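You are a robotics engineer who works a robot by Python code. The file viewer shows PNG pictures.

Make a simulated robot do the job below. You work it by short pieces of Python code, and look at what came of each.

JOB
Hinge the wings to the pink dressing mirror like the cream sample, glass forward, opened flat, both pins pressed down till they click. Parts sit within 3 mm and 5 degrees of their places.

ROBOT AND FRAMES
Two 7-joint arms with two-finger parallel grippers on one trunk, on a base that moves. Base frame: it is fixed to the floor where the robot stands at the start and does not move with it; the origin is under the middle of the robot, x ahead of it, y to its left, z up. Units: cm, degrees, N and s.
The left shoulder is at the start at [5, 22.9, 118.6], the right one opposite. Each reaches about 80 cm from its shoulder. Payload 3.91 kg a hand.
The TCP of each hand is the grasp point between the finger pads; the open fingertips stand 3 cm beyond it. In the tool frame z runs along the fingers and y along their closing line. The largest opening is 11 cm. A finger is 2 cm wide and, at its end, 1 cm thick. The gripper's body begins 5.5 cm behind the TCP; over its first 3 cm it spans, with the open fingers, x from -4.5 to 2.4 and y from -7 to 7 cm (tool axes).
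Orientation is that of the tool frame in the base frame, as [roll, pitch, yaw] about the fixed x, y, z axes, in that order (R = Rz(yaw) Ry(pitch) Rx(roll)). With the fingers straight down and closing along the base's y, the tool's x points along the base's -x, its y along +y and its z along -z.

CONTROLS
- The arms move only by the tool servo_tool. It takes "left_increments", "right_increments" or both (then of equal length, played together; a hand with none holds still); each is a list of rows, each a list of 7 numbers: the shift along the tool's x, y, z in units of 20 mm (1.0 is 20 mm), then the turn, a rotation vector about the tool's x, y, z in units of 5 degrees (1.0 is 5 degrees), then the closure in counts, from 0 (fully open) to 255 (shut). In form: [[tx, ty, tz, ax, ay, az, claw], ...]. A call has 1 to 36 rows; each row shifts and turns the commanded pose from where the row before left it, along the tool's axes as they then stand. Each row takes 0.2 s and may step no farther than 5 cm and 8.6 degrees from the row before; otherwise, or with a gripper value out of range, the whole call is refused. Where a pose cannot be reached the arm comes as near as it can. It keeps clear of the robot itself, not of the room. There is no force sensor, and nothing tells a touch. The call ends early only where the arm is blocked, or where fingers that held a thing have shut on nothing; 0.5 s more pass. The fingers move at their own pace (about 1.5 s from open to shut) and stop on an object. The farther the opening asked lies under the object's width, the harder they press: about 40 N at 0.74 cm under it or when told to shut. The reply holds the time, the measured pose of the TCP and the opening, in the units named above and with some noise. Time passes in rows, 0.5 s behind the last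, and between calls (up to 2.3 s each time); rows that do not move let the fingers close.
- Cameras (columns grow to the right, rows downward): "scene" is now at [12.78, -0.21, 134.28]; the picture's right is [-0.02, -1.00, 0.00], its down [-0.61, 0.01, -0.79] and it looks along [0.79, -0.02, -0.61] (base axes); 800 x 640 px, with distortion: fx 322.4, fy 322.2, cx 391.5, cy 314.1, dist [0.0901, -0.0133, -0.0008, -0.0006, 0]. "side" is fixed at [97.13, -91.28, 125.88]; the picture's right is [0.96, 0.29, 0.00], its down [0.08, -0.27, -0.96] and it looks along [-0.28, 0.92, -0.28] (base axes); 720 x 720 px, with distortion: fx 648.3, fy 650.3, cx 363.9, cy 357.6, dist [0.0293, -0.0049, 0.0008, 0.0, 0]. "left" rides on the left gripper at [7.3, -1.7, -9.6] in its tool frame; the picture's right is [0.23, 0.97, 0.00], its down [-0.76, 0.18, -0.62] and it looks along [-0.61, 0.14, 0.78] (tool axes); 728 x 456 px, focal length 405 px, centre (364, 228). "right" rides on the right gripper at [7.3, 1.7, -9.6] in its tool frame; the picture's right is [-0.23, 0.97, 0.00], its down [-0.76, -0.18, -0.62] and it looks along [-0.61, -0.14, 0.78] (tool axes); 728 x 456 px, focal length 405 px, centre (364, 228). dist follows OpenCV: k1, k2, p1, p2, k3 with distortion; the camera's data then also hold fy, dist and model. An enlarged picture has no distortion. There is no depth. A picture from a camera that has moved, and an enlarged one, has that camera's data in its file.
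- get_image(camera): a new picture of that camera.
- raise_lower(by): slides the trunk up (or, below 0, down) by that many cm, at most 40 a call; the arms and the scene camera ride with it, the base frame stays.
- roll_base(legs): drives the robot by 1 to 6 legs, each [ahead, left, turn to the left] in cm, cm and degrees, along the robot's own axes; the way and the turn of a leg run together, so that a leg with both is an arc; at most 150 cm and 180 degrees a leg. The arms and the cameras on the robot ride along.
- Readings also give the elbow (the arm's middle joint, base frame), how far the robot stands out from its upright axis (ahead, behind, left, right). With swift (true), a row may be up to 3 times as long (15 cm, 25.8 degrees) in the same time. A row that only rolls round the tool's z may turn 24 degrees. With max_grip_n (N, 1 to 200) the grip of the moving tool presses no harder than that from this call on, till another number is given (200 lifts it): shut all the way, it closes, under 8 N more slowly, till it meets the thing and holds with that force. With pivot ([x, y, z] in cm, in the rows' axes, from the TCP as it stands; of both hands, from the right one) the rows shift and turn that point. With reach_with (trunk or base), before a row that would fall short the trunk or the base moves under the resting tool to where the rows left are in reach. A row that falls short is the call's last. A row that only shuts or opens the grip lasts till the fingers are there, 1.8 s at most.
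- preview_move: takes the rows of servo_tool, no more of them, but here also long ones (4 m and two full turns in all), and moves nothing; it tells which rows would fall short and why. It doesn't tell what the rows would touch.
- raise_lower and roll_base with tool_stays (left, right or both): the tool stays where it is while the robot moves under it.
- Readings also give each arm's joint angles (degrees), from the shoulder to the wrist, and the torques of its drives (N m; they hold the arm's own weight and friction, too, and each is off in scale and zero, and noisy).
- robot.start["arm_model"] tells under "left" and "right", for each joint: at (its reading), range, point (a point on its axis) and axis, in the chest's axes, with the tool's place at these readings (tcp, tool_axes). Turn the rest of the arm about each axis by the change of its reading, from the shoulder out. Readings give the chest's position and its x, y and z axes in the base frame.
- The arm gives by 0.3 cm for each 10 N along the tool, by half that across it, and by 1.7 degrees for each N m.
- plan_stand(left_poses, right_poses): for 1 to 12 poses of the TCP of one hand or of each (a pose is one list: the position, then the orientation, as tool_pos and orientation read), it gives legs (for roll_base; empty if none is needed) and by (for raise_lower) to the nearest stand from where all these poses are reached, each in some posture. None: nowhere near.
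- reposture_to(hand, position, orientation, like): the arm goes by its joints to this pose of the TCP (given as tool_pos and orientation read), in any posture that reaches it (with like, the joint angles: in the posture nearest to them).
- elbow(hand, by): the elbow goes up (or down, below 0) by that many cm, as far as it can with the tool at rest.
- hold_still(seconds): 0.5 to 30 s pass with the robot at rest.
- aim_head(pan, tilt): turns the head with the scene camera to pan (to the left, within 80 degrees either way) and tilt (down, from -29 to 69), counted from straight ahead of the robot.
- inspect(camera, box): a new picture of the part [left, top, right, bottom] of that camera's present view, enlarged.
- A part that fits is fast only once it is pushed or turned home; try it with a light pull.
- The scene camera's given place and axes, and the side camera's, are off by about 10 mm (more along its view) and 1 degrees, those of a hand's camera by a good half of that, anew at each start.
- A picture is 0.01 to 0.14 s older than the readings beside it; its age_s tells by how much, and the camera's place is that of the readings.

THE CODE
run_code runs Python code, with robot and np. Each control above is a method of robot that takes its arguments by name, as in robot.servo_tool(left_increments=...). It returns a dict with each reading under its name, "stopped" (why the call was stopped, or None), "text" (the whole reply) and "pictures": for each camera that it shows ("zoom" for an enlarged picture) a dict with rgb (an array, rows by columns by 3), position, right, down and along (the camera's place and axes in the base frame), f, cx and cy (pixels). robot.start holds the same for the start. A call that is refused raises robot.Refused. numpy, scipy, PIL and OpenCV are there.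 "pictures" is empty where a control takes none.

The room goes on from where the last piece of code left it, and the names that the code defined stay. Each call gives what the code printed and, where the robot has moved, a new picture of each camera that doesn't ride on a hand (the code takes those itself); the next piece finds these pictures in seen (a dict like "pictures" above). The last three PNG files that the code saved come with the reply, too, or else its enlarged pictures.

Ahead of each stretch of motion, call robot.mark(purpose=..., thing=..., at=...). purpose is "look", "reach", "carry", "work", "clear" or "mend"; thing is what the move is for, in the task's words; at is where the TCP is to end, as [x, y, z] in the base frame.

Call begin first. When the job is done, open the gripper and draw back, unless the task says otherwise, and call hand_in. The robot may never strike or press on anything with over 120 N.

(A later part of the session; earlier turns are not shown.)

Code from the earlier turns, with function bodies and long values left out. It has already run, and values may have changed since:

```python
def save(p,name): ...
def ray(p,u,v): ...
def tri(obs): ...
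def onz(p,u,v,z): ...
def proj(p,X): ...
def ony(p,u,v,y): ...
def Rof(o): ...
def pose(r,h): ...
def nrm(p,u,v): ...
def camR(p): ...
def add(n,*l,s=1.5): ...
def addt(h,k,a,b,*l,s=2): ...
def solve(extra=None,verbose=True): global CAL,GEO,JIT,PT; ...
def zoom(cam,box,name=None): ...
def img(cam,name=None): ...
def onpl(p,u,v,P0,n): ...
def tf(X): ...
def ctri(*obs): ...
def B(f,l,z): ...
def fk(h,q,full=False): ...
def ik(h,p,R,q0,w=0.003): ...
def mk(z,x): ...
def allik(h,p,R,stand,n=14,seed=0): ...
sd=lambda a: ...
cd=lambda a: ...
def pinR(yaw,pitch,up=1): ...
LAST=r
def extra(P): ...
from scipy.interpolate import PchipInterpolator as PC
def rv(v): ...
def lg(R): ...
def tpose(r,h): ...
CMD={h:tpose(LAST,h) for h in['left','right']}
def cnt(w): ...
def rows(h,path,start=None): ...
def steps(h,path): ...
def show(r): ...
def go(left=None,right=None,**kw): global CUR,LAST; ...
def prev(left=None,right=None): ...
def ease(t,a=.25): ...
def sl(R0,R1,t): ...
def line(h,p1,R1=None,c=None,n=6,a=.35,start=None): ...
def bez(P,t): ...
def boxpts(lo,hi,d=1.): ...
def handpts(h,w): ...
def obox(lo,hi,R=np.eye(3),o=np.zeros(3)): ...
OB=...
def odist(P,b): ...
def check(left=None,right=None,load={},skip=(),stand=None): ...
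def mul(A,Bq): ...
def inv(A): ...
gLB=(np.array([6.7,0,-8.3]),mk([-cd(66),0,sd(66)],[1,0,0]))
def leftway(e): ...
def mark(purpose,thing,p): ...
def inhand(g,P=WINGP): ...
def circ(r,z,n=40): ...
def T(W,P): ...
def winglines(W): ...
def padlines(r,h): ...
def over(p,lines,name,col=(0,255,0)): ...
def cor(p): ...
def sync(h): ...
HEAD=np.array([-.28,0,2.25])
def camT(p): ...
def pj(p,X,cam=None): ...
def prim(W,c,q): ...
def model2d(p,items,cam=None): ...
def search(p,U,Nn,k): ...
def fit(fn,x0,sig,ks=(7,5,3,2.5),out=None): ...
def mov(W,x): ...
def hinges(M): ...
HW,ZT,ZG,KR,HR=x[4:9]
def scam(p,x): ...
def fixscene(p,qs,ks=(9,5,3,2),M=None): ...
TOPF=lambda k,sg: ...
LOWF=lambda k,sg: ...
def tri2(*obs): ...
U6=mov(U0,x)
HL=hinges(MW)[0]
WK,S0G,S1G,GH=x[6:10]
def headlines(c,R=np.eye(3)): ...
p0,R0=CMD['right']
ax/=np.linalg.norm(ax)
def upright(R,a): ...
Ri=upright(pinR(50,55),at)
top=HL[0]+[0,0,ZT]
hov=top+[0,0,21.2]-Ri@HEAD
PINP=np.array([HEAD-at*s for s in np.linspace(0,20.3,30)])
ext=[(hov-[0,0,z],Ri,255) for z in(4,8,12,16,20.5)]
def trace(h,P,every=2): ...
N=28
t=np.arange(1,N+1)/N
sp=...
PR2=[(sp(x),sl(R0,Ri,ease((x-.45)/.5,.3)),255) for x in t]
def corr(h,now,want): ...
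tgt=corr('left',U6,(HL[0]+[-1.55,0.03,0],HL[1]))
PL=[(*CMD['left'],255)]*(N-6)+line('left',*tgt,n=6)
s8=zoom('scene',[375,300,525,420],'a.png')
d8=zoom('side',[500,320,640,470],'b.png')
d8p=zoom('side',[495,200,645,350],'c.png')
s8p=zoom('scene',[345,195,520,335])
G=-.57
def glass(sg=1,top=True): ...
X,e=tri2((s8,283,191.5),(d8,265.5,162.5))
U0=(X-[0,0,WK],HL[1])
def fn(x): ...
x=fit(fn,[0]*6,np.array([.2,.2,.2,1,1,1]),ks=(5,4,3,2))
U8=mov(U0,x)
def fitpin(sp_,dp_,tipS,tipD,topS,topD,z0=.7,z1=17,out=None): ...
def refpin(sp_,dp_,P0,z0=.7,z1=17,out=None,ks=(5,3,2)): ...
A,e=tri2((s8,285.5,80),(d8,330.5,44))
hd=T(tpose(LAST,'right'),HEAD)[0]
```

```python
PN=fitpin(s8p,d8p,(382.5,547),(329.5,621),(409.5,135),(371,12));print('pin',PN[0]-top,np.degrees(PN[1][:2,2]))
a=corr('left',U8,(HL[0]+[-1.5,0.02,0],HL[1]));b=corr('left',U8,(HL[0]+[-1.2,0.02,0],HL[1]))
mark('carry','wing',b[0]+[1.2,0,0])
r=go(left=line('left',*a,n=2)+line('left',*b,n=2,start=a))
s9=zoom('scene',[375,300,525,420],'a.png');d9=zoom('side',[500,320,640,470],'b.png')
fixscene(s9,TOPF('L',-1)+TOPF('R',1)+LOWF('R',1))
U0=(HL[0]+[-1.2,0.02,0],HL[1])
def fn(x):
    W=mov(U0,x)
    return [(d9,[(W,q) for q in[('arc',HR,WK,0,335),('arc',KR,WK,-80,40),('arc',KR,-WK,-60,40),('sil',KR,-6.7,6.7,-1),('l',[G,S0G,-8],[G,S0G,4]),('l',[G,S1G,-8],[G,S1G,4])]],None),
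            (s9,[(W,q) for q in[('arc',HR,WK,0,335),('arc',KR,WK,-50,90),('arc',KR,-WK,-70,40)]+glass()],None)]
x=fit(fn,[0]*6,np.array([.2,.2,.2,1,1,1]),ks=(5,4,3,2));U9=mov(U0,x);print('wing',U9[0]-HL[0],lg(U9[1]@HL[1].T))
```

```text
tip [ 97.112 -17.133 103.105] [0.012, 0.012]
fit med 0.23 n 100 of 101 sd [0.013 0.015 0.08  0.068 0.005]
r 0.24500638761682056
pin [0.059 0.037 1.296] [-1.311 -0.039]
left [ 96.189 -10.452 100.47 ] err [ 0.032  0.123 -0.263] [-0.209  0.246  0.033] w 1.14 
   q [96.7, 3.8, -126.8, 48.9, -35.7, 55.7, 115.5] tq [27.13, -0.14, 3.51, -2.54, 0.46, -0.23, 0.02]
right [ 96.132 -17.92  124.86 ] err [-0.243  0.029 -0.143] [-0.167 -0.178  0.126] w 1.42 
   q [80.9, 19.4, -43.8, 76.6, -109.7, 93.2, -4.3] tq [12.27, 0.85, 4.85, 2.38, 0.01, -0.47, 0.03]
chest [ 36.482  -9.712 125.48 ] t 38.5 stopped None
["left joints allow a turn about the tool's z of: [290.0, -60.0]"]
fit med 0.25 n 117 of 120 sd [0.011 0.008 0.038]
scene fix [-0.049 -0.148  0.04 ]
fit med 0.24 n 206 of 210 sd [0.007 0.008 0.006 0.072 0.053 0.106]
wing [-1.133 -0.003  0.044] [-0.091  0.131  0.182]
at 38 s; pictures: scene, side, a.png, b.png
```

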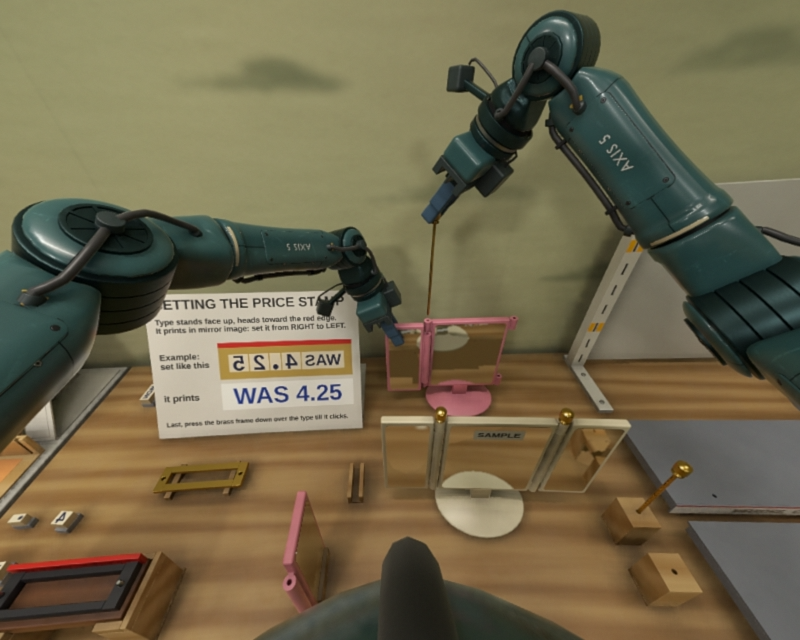

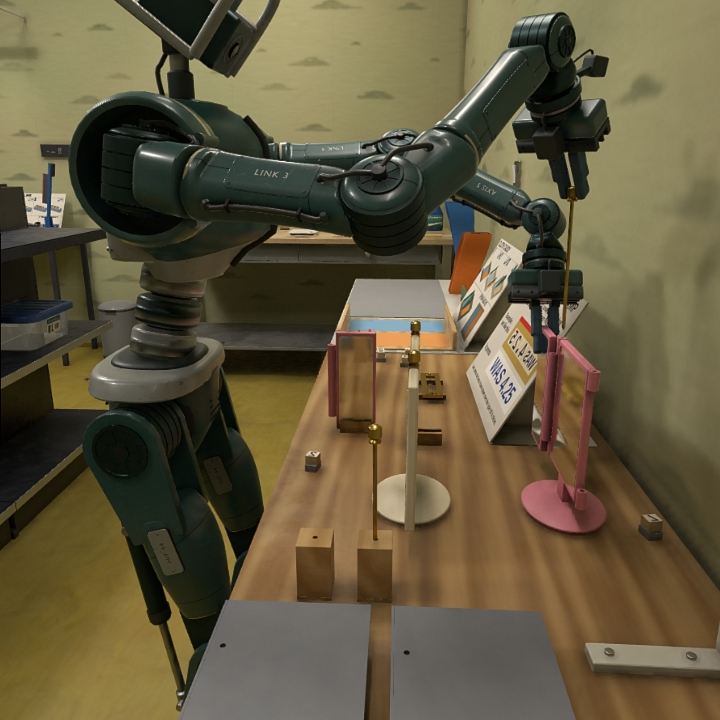

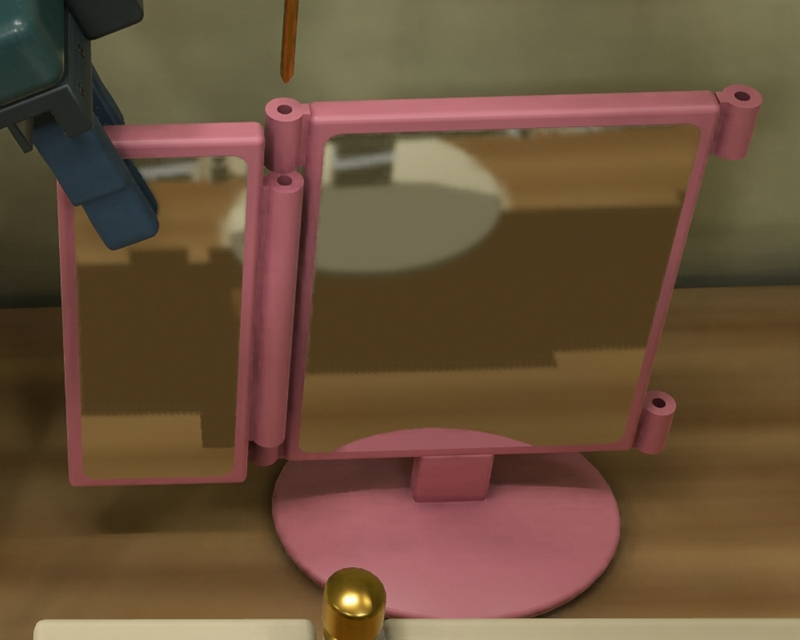

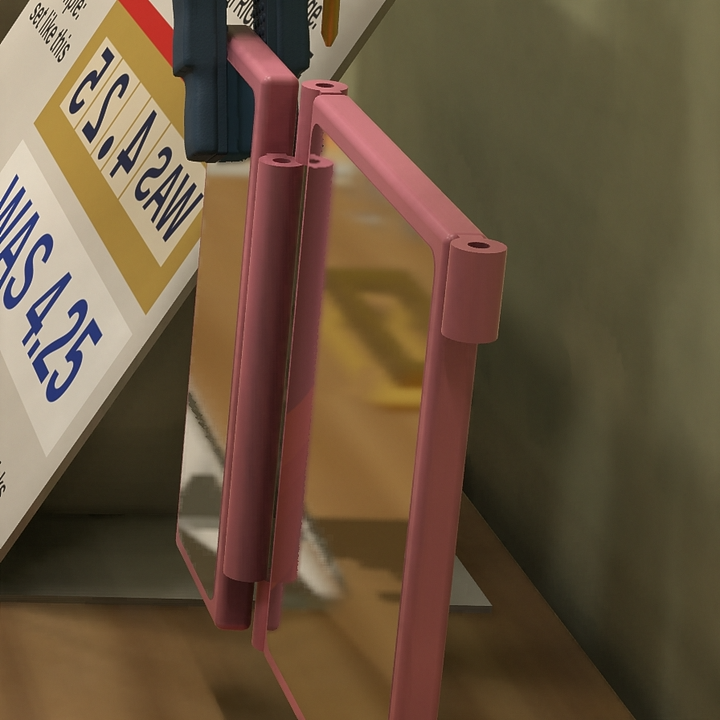

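```python
a=corr('left',U9,HL)
def pinto(h,PN,tip):
    c=np.cross(PN[1][:,2],[0,0,1]);return corr(h,PN,(np.array(tip),rv(np.degrees(c))@PN[1]))
b=pinto('right',PN,top+[0,0,.4])
r=go(line('left',*a,n=4),line('right',*b,n=4))
s10=zoom('scene',[375,300,525,420],'a.png');d10=zoom('side',[500,320,640,470],'b.png');d10p=zoom('side',[495,205,645,355],'c.png');s10p=zoom('scene',[345,195,520,335])
fixscene(s10,TOPF('L',-1)[:1]+TOPF('R',1)+LOWF('R',1))
def wingfit(s,d,U0,out=None):
    def fn(x):
        W=mov(U0,x)
        return [(d,[(W,q) for q in[('sil',KR,-6.7,6.7,-1),('l',[G,S0G,-8],[G,S0G,4]),('l',[G,S1G,-8],[G,S1G,4]),('l',[G,2,-GH],[G,7,-GH])]],None),
            (s,[(W,q) for q in glass()],None)]
    x=fit(fn,[0]*6,np.array([.2,.2,.04,1,1,1]),ks=(4,3,2),out=out);U=mov(U0,x);print('wing',U[0]-U0[0],lg(U[1]@U0[1].T));return U
U10=wingfit(s10,d10,HL)
PN=refpin(s10p,d10p,(top+[0,0,.4],np.eye(3)));print('pin',PN[0]-top,np.degrees(PN[1][:2,2]))
```

```text
left [ 97.229 -10.501 100.53 ] err [-0.062  0.086 -0.17 ] [-0.108 -0.082  0.32 ] w 1.14 
   q [95.0, 1.9, -126.2, 43.5, -35.5, 57.9, 113.7] tq [26.77, -0.21, 3.25, -2.22, 0.47, -0.28, 0.03]
right [ 96.605 -17.927 124.   ] err [-0.213  0.045 -0.119] [ 0.076 -0.163  0.333] w 1.42 
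   q [80.6, 18.9, -44.1, 74.5, -109.4, 92.8, -5.3] tq [11.7, 1.13, 4.67, 2.24, 0.01, -0.61, 0.06]
chest [ 36.482  -9.712 125.48 ] t 39.6 stopped None
["left joints allow a turn about the tool's z of: [290.0, -60.0]", "right joints allow a turn about the tool's z of: [190.0, -170.0]"]
fit med 0.25 n 95 of 95 sd [0.017 0.009 0.052]
scene fix [-0.043 -0.144  0.05 ]
fit med 0.25 n 142 of 142 sd [0.008 0.01  0.018 0.114 0.064 0.122]
wing [ 0.018 -0.095 -0.031] [ 0.099 -0.314  0.052]
fit med 0.25 n 97 of 101 sd [0.016 0.013 0.076 0.08  0.005]
r 0.24763542201407887
pin [0.03  0.152 0.4  ] [ 0.136 -0.39 ]
at 40 s; pictures: scene, side, a.png, b.png, c.png
```

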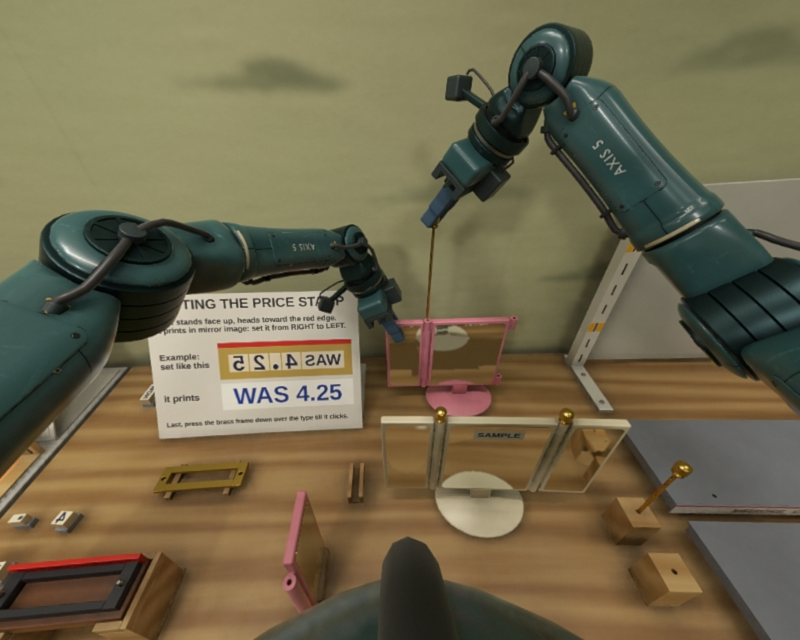

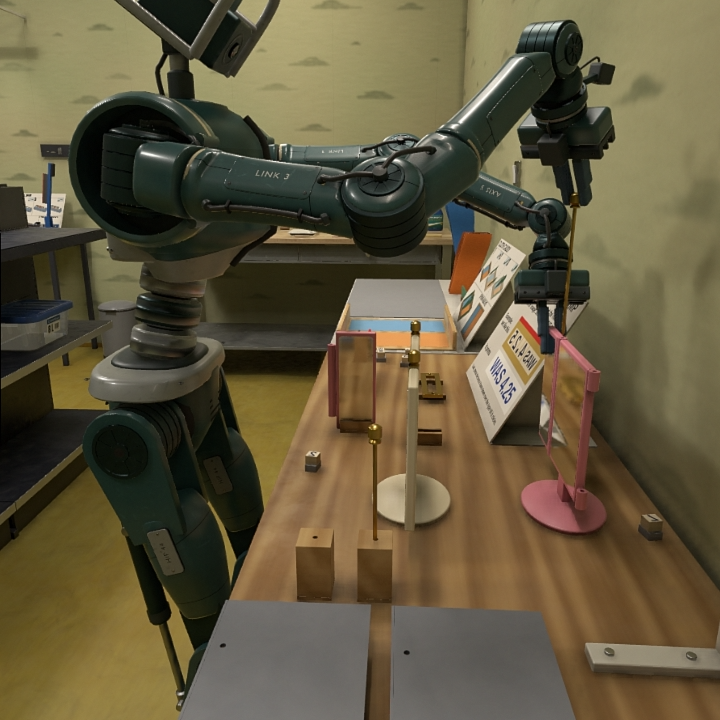

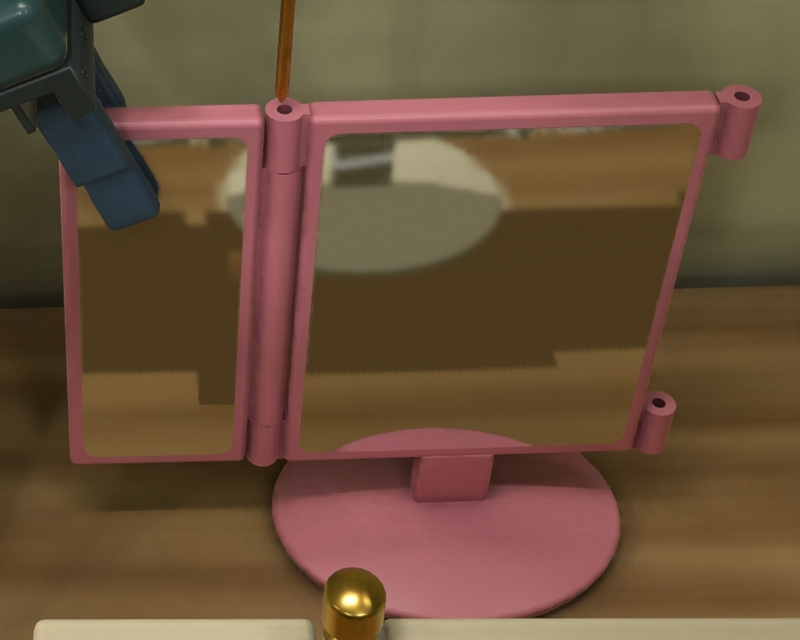

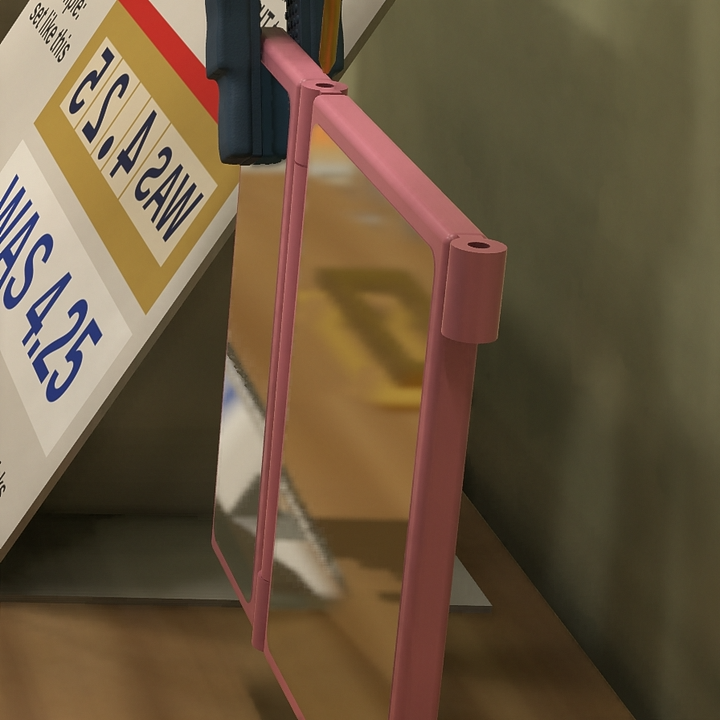

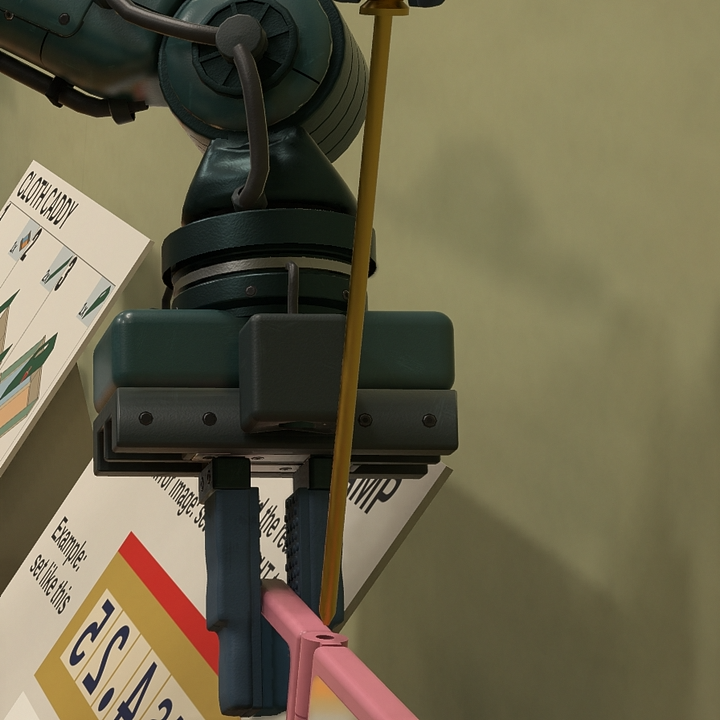

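```python
a=corr('left',U10,(HL[0]+[0,-.015,-.01],sl(U10[1],HL[1],.6)))
b=(CMD['right'][0]+[-.03,-.12,-.62],CMD['right'][1])
mark('carry','pin',top+[0,0,1.37]-CMD['right'][1]@HEAD)
m=(CMD['right'][0]+[-.03,-.12,-.2],CMD['right'][1])
r=go(line('left',*a,n=4),line('right',*m,n=2)+line('right',*b,n=2,start=m))
def look(ztip,z0=.7,z1=17):
    global sA,dA,dP,sP,U,PN
    sA=zoom('scene',[375,300,525,420],'a.png');dA=zoom('side',[500,320,640,470],'b.png');dP=zoom('side',[495,205,645,355]);sP=zoom('scene',[345,195,520,335])
    fixscene(sA,TOPF('R',1)+LOWF('R',1)+[('L',('arc',KR,-ZT,-60,60))])
    U=wingfit(sA,dA,HL)
    PN=refpin(sP,dP,(top+[0,0,ztip],np.eye(3)),z0,z1);print('pin',PN[0]-top,np.degrees(PN[1][:2,2]))
look(-.2,1.2)
```

```text
left [ 97.411 -10.516 100.54 ] err [ 0.107 -0.018 -0.174] [ 0.052 -0.272  0.352] w 1.14 
   q [95.0, 1.8, -126.2, 43.0, -35.5, 58.3, 113.5] tq [27.29, -0.34, 2.97, -2.83, 0.58, -0.28, -0.01]
right [ 96.575 -18.208 123.48 ] err [-0.213 -0.117 -0.019] [ 0.076 -0.163  0.333] w 1.42 
   q [79.7, 19.5, -44.1, 75.5, -109.4, 92.4, -5.2] tq [12.13, 0.43, 4.77, 2.22, 0.05, -0.46, 0.07]
chest [ 36.482  -9.712 125.48 ] t 41.2 stopped None
["left joints allow a turn about the tool's z of: [290.0, -60.0]", "right joints allow a turn about the tool's z of: [190.0, -170.0]"]
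fit med 0.24 n 95 of 95 sd [0.014 0.009 0.044]
scene fix [-0.045 -0.144  0.061]
fit med 0.27 n 106 of 142 sd [0.016 0.01  0.022 0.11  0.075 0.202]
wing [ 0.072  0.007 -0.09 ] [ 0.271  0.617 -0.279]
fit med 0.23 n 99 of 101 sd [0.016 0.015 0.082 0.08  0.005]
r 0.24723062958496683
pin [-0.06  -0.082 -0.2  ] [ 0.102 -0.325]
at 41 s; pictures: scene, side, a.png, b.png
```

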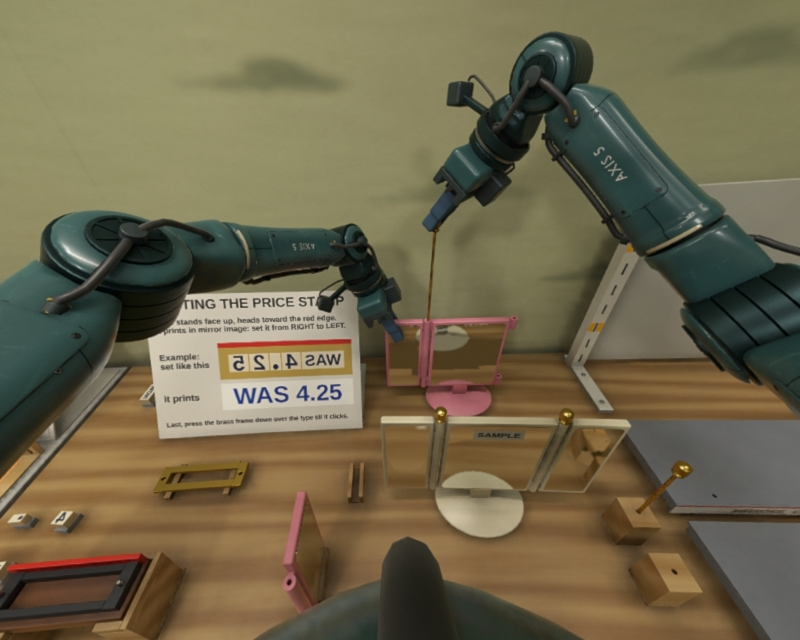

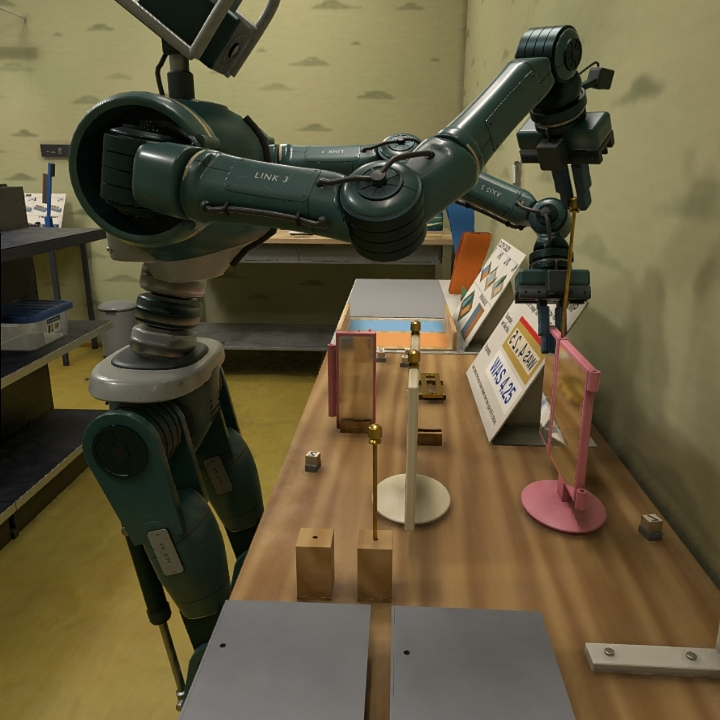

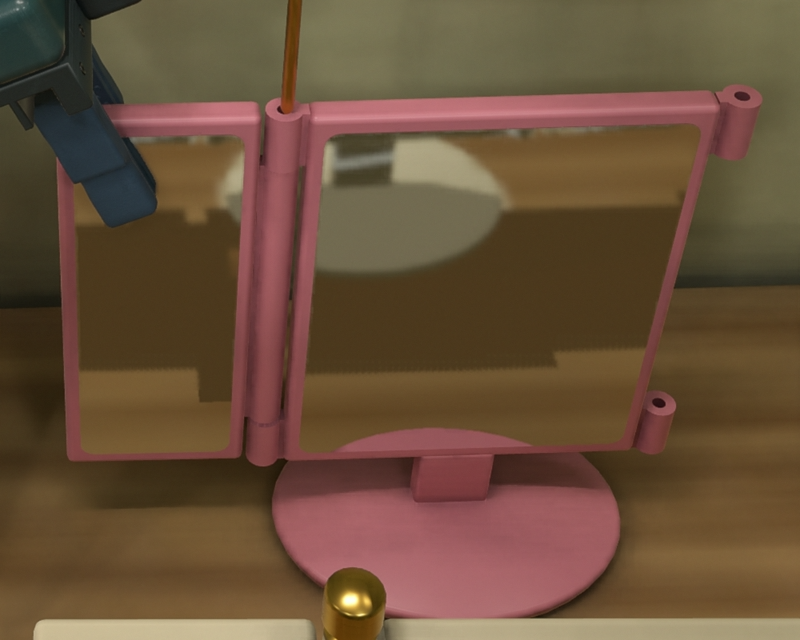

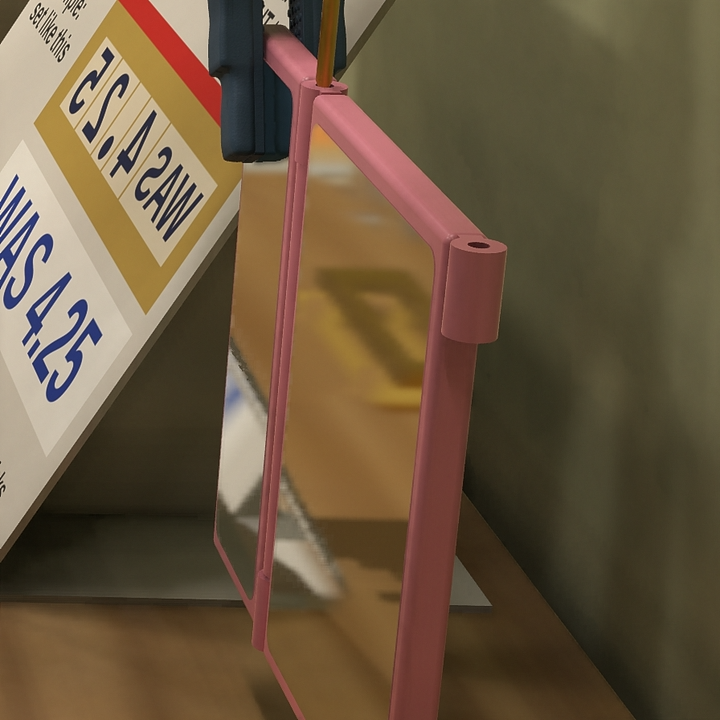

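```python
def wingfit(s,d,H,out=None,x0=None):
    def fn(x):
        W=mov(H,x)
        return [(d,[(W,q) for q in[('sil',KR,-6.7,6.7,-1),('l',[G,S0G,-8],[G,S0G,4]),('l',[G,S1G,-8],[G,S1G,4]),('l',[G,2,-GH],[G,7,-GH])]],None),
            (s,[(W,q) for q in glass()],None)]
    x=fit(fn,x0 or [0]*6,np.array([.2,.2,.04,.5,.5,.5]),ks=(6,5,4,3,2),out=out);U=mov(H,x)
    print('wing',U[0]-H[0],lg(U[1]@H[1].T),'top',(T(U,[0,0,7])-T(H,[0,0,7]))[0,:2],'bot',(T(U,[0,0,-7])-T(H,[0,0,-7]))[0,:2]);return U
U=wingfit(sA,dA,HL,out=['a.png','b.png'],x0=[.1,0,0,0,0,0])
```

```text
fit med 0.26 n 142 of 142 sd [0.008 0.01  0.017 0.111 0.058 0.115]
wing [0.109 0.01  0.023] [ 0.248 -0.315  0.029] top [ 0.07 -0.02] bot [0.147 0.041]
at 41 s; pictures: a.png, b.png
```

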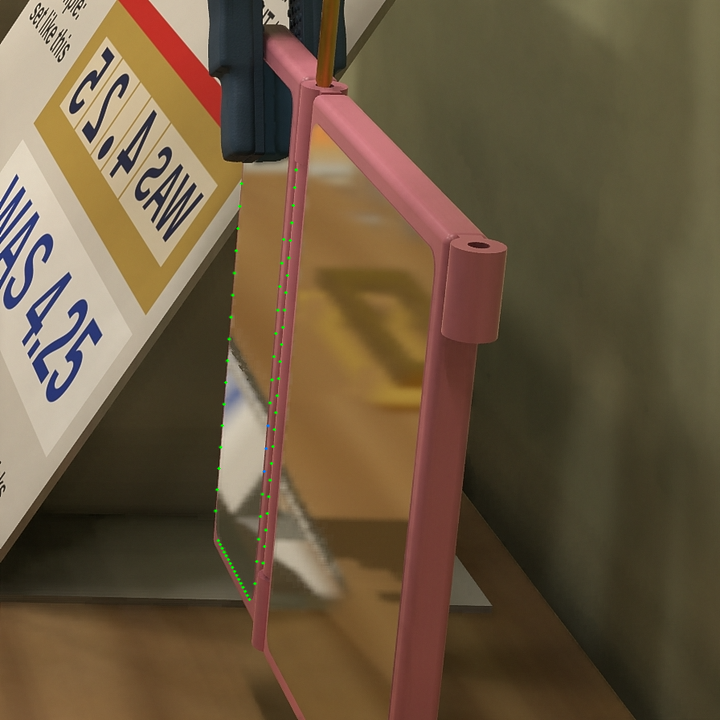

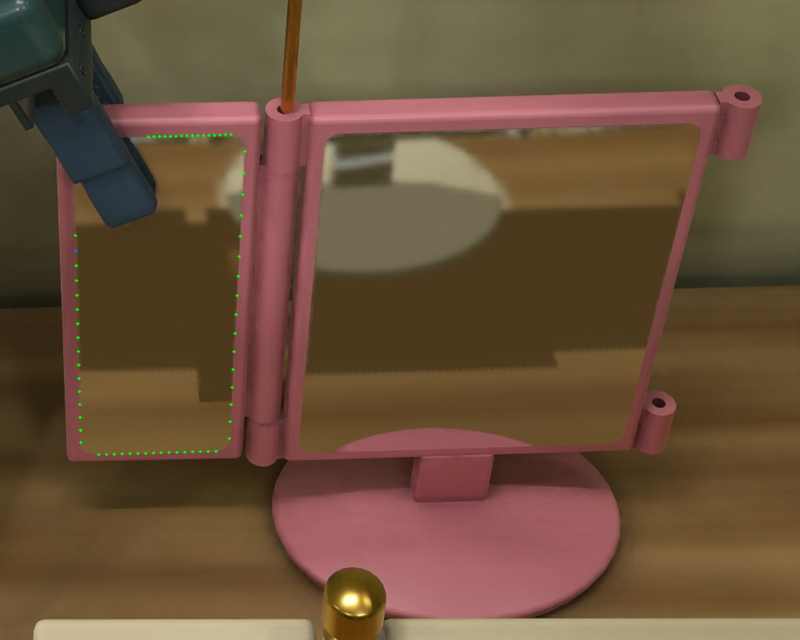

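```python
p,R=CMD['right']
m=(p+[.03,.12,-.8],R)
PR=line('right',*m,n=2,a=.01)+[(m[0]-[0,0,z],R,255) for z in(.7,1.3,1.9,2.6,3.5,4.2)]
r=go(right=PR)
def look(ztip):
    global sA,dA,dP,sP,U,PN
    sA=zoom('scene',[375,300,525,420],'a.png');dA=zoom('side',[500,320,640,470],'b.png');dP=zoom('side',[495,205,645,355],'c.png');sP=zoom('scene',[345,195,520,335])
    fixscene(sA,TOPF('R',1)+LOWF('R',1)+[('L',('arc',KR,-ZT,-60,60))])
    U=wingfit(sA,dA,HL)
    if ztip>-13: PN=refpin(sP,dP,(top+[0,0,ztip],np.eye(3)),1-ztip,17);print('pin at bore',T(PN,[0,0,-ztip])[0]-top,np.degrees(PN[1][:2,2]))
    print('collar expected at',pj(dP,top+[0,0,ztip+18.45]))
look(-5.2)
```

```text
left [ 97.389 -10.521 100.54 ] err [ 0.085 -0.023 -0.174] [ 0.154 -0.183  0.21 ] w 1.14 
   q [95.0, 1.7, -126.2, 42.9, -35.5, 58.4, 113.4] tq [27.23, 0.08, 3.35, -3.39, 0.66, -0.53, 0.05]
right [ 96.678 -17.884 118.48 ] err [-0.14   0.088 -0.019] [-0.053 -0.16   0.276] w 1.42 
   q [74.1, 21.0, -45.9, 78.5, -111.3, 87.9, -5.4] tq [12.16, 0.18, 5.38, 2.51, 0.26, -0.43, 0.19]
chest [ 36.472  -9.709 125.48 ] t 43.3 stopped None
["right joints allow a turn about the tool's z of: [200.0, -170.0]"]
fit med 0.23 n 95 of 95 sd [0.014 0.008 0.045]
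scene fix [-0.033 -0.135  0.081]
fit med 0.25 n 140 of 142 sd [0.008 0.012 0.018 0.144 0.059 0.114]
wing [0.068 0.013 0.026] [ 0.339 -0.27  -0.065] top [ 0.035 -0.028] bot [0.101 0.055]
fit med 0.27 n 93 of 101 sd [0.028 0.03  0.147 0.14  0.006]
r 0.24932985743243502
pin at bore [ 0.037  0.033 -0.   ] [ 0.186 -0.097]
collar expected at [[363.479 209.637]]
at 43 s; pictures: scene, side, a.png, b.png, c.png
```

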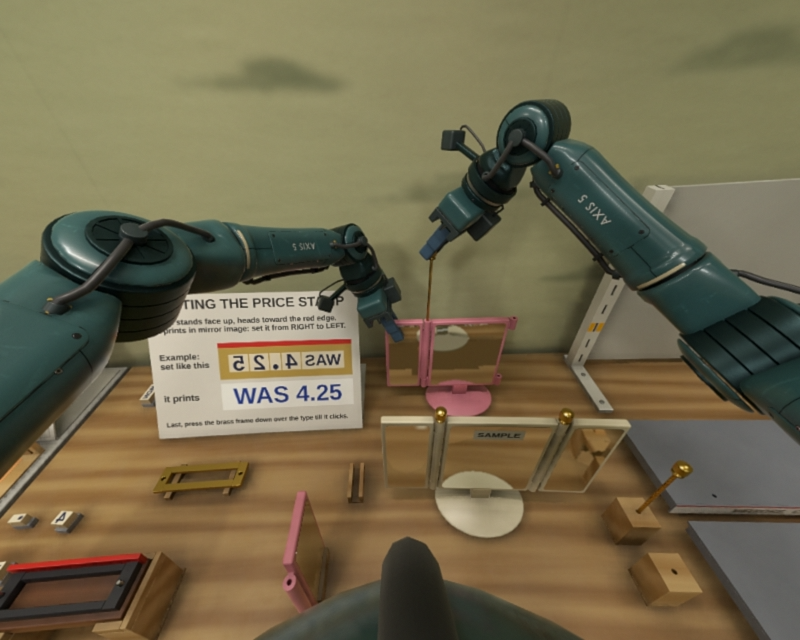

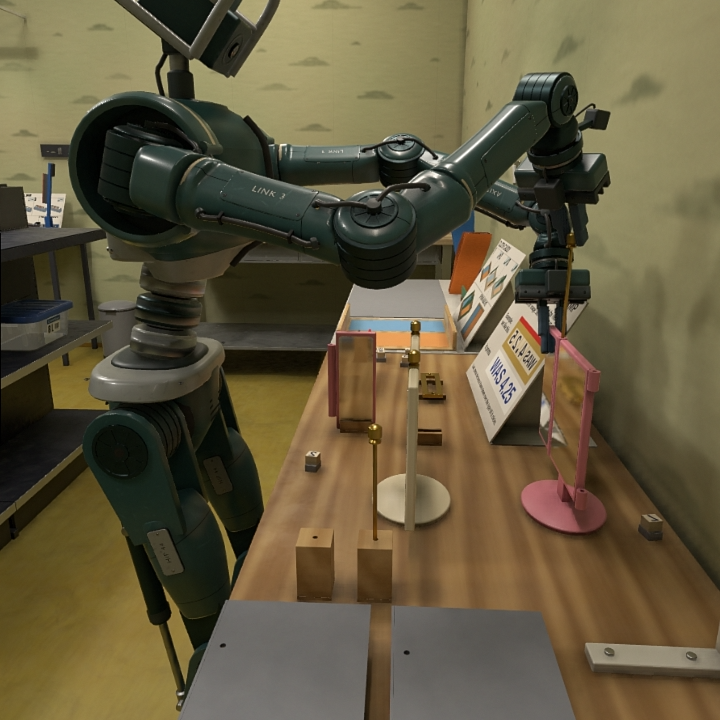

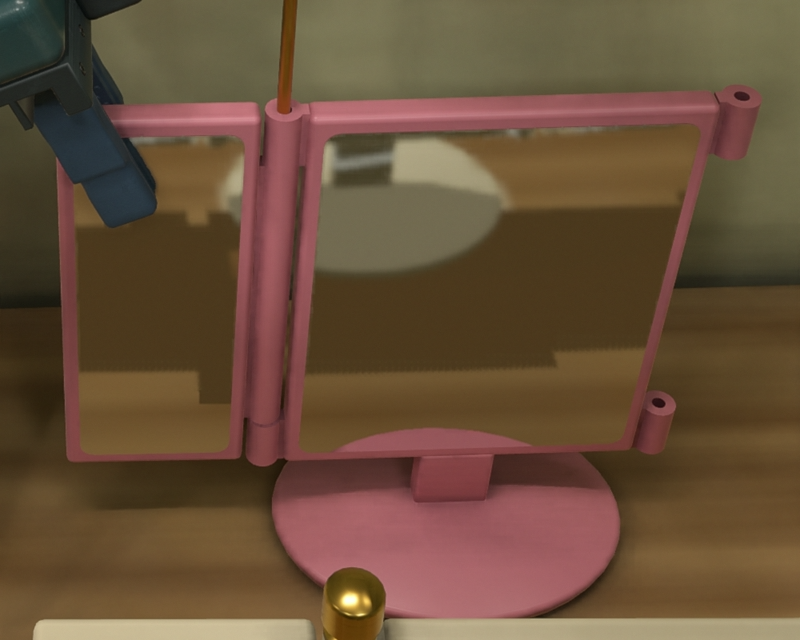

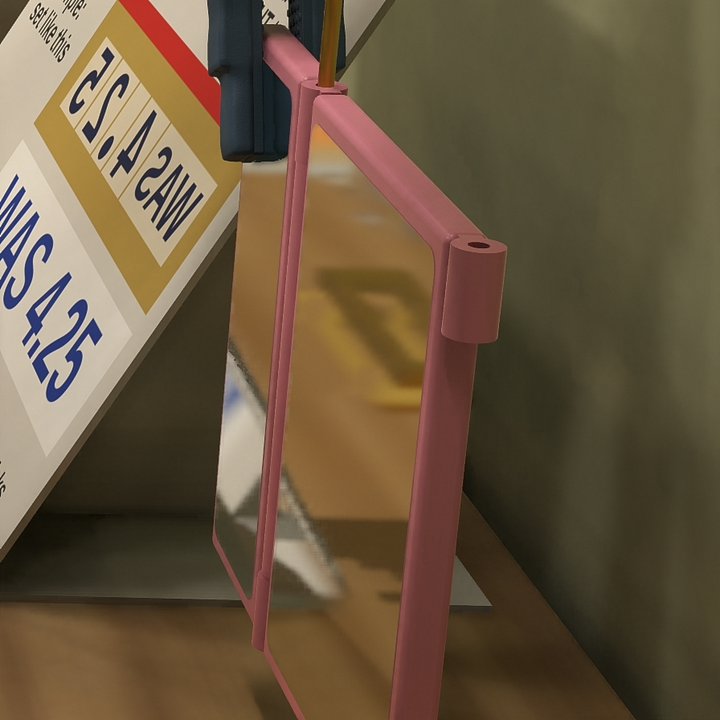

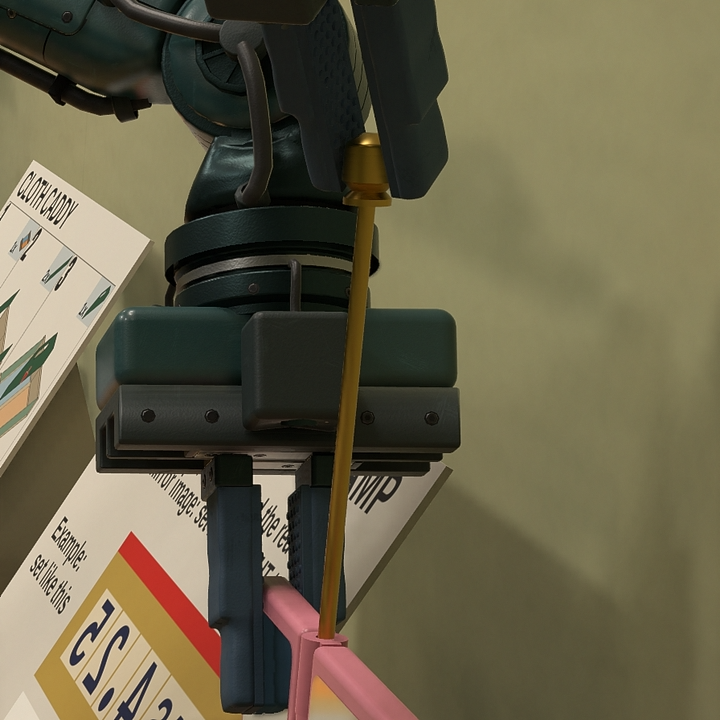

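```python
p,R=CMD['right']
PR=[(p+np.array([-.05,-.01,0])*min(1,z/4)-[0,0,z],R,255) for z in(.7,2,3.6,5.2,6.8,8.4,9.7,10.6,11.1,11.5,11.9,12.2)]
check(None,PR+[(PR[-1][0]-[0,0,2],R,cnt(3))])
r=go(right=PR)
look(-17.3)
dH=zoom('side',[525,295,605,375],'c.png')
```

```text
{('right', 'mirror'): (0.2, 12), ('left', 'rightall'): (2.9, 5), ('leftall', 'right'): (2.9, 5)}
{'left': array([  95.,    2., -126.,   42.,  -35.,   59.,  113.]), 'right': array([  59.,   23.,  -50.,   79., -117.,   74.,  -10.])}
right steps (np.float64(2.0), np.float64(0.0))
left [ 97.413 -10.548 100.56 ] err [ 0.109 -0.05  -0.154] [ 0.261  0.18  -0.053] w 1.14 
   q [94.6, 1.3, -126.1, 41.8, -35.4, 59.3, 113.0] tq [29.1, 0.82, 3.33, -3.5, 0.46, -0.66, 0.0]
right [ 96.705 -17.901 106.64 ] err [-0.063  0.081  0.341] [ 0.502 -0.742  0.117] w 1.44 
   q [60.7, 23.5, -48.6, 81.2, -116.9, 76.0, -8.6] tq [8.1, 1.34, 2.89, 1.75, 0.32, 0.62, 0.13]
chest [ 36.438  -9.721 125.48 ] t 46.0 stopped None
["right joints allow a turn about the tool's z of: [210.0, -170.0]"]
fit med 0.23 n 95 of 95 sd [0.015 0.009 0.046]
scene fix [-0.043 -0.142  0.058]
fit med 0.25 n 142 of 142 sd [0.008 0.009 0.016 0.101 0.061 0.111]
wing [0.02  0.002 0.007] [ 0.506  0.007 -0.267] top [ 0.02  -0.059] bot [0.019 0.064]
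collar expected at [[327.871 601.172]]
at 46 s; pictures: scene, side, a.png, b.png, c.png
```

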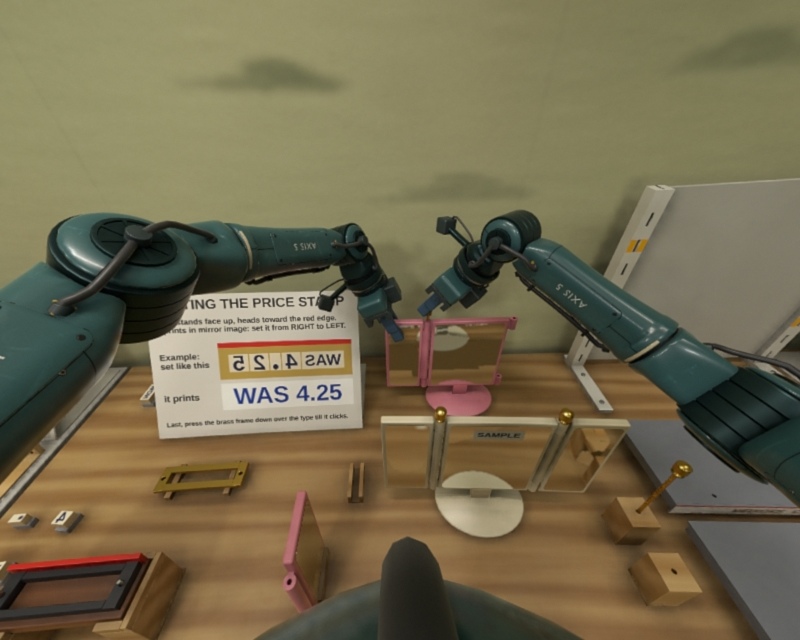

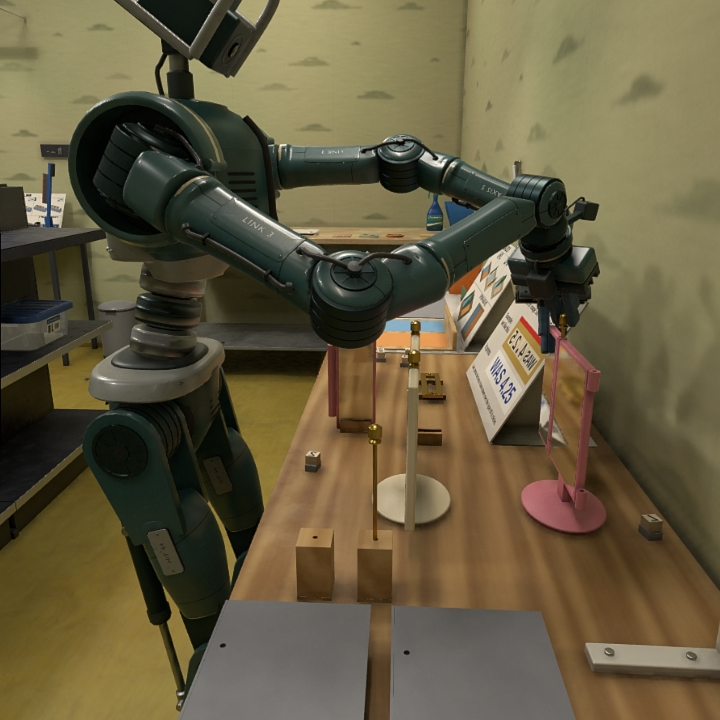

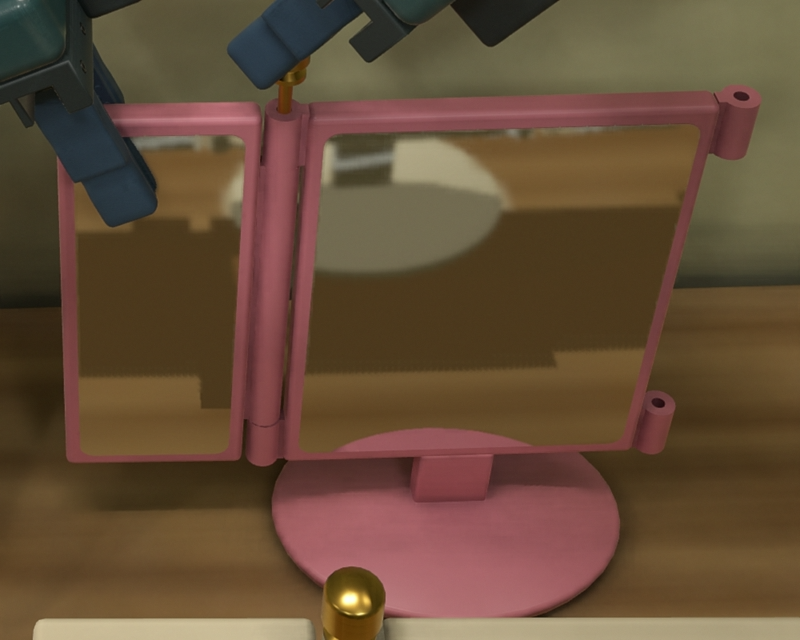

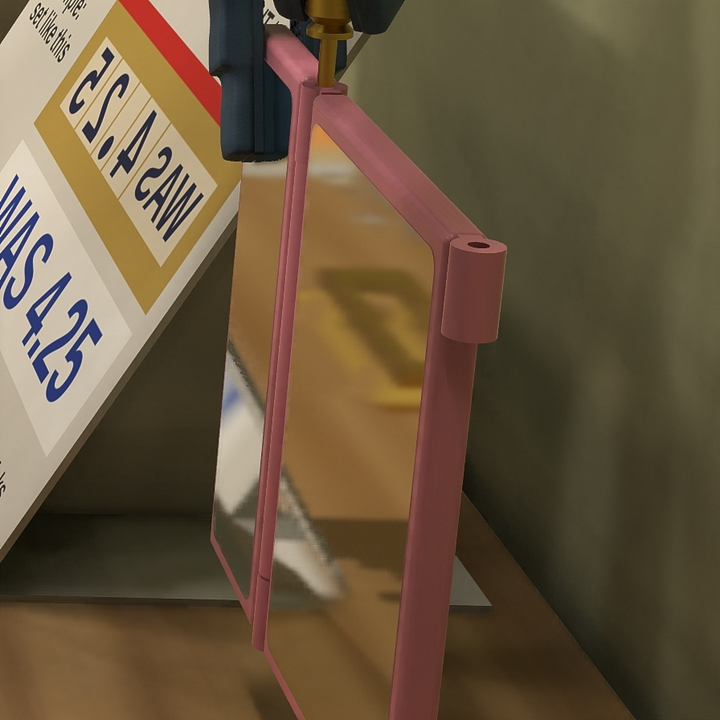

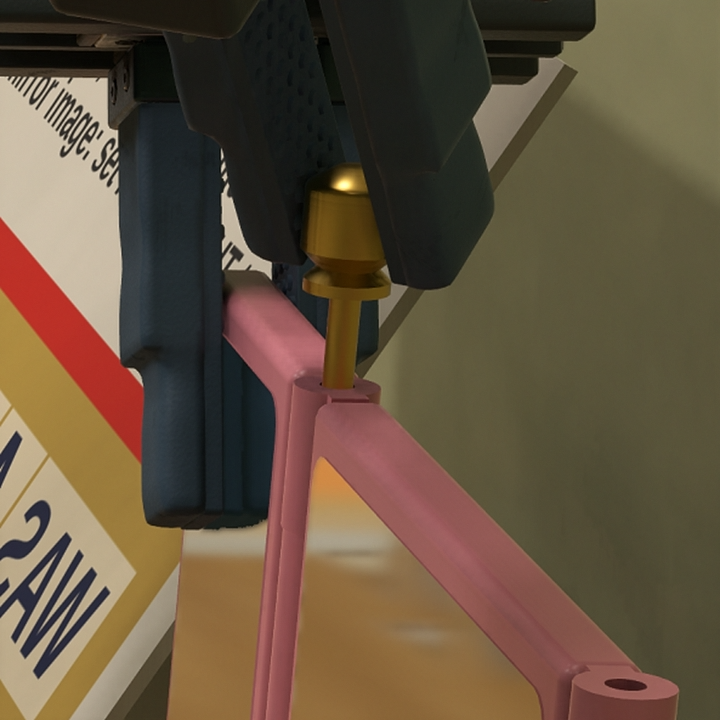

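```python
a=corr('left',(HL[0],rv([.4,0,0])),(HL[0],np.eye(3)))
p,R=CMD['right']
mark('work','pin',p-[0,0,1.2])
PR=[(p-[0,0,z],R,255) for z in(.1,.3,.6,.9,1.2,1.5)]
PL=line('left',*a,n=2)+[(*a,255)]*4
r=go(PL,PR)
look(-18.5)
dH=zoom('side',[525,295,605,375],'c.png')
```

```text
left [ 97.382 -10.468 100.53 ] err [ 0.078 -0.028 -0.137] [ 0.46   0.092 -0.012] w 1.14 
   q [94.7, 1.6, -126.0, 42.2, -35.3, 59.1, 112.9] tq [29.49, 1.38, 3.89, -3.55, 0.57, -0.33, 0.04]
right [ 96.598 -18.038 105.21 ] err [-0.17  -0.057  0.411] [ 0.403 -0.55   0.175] w 1.44 
   q [59.4, 23.5, -49.1, 80.8, -117.3, 74.5, -9.3] tq [8.13, 1.37, 3.2, 1.85, 0.28, 0.48, 0.1]
chest [ 36.45   -9.714 125.48 ] t 47.6 stopped None
["left joints allow a turn about the tool's z of: [290.0, -60.0]", "right joints allow a turn about the tool's z of: [210.0, -170.0]"]
fit med 0.24 n 95 of 95 sd [0.014 0.008 0.045]
scene fix [-0.04  -0.134  0.069]
fit med 0.26 n 141 of 142 sd [0.008 0.011 0.017 0.108 0.066 0.117]
wing [-0.013  0.046  0.011] [ 0.252  0.015 -0.274] top [-0.011  0.015] bot [-0.015  0.076]
collar expected at [[324.474 638.522]]
at 48 s; pictures: scene, side, a.png, b.png, c.png
```

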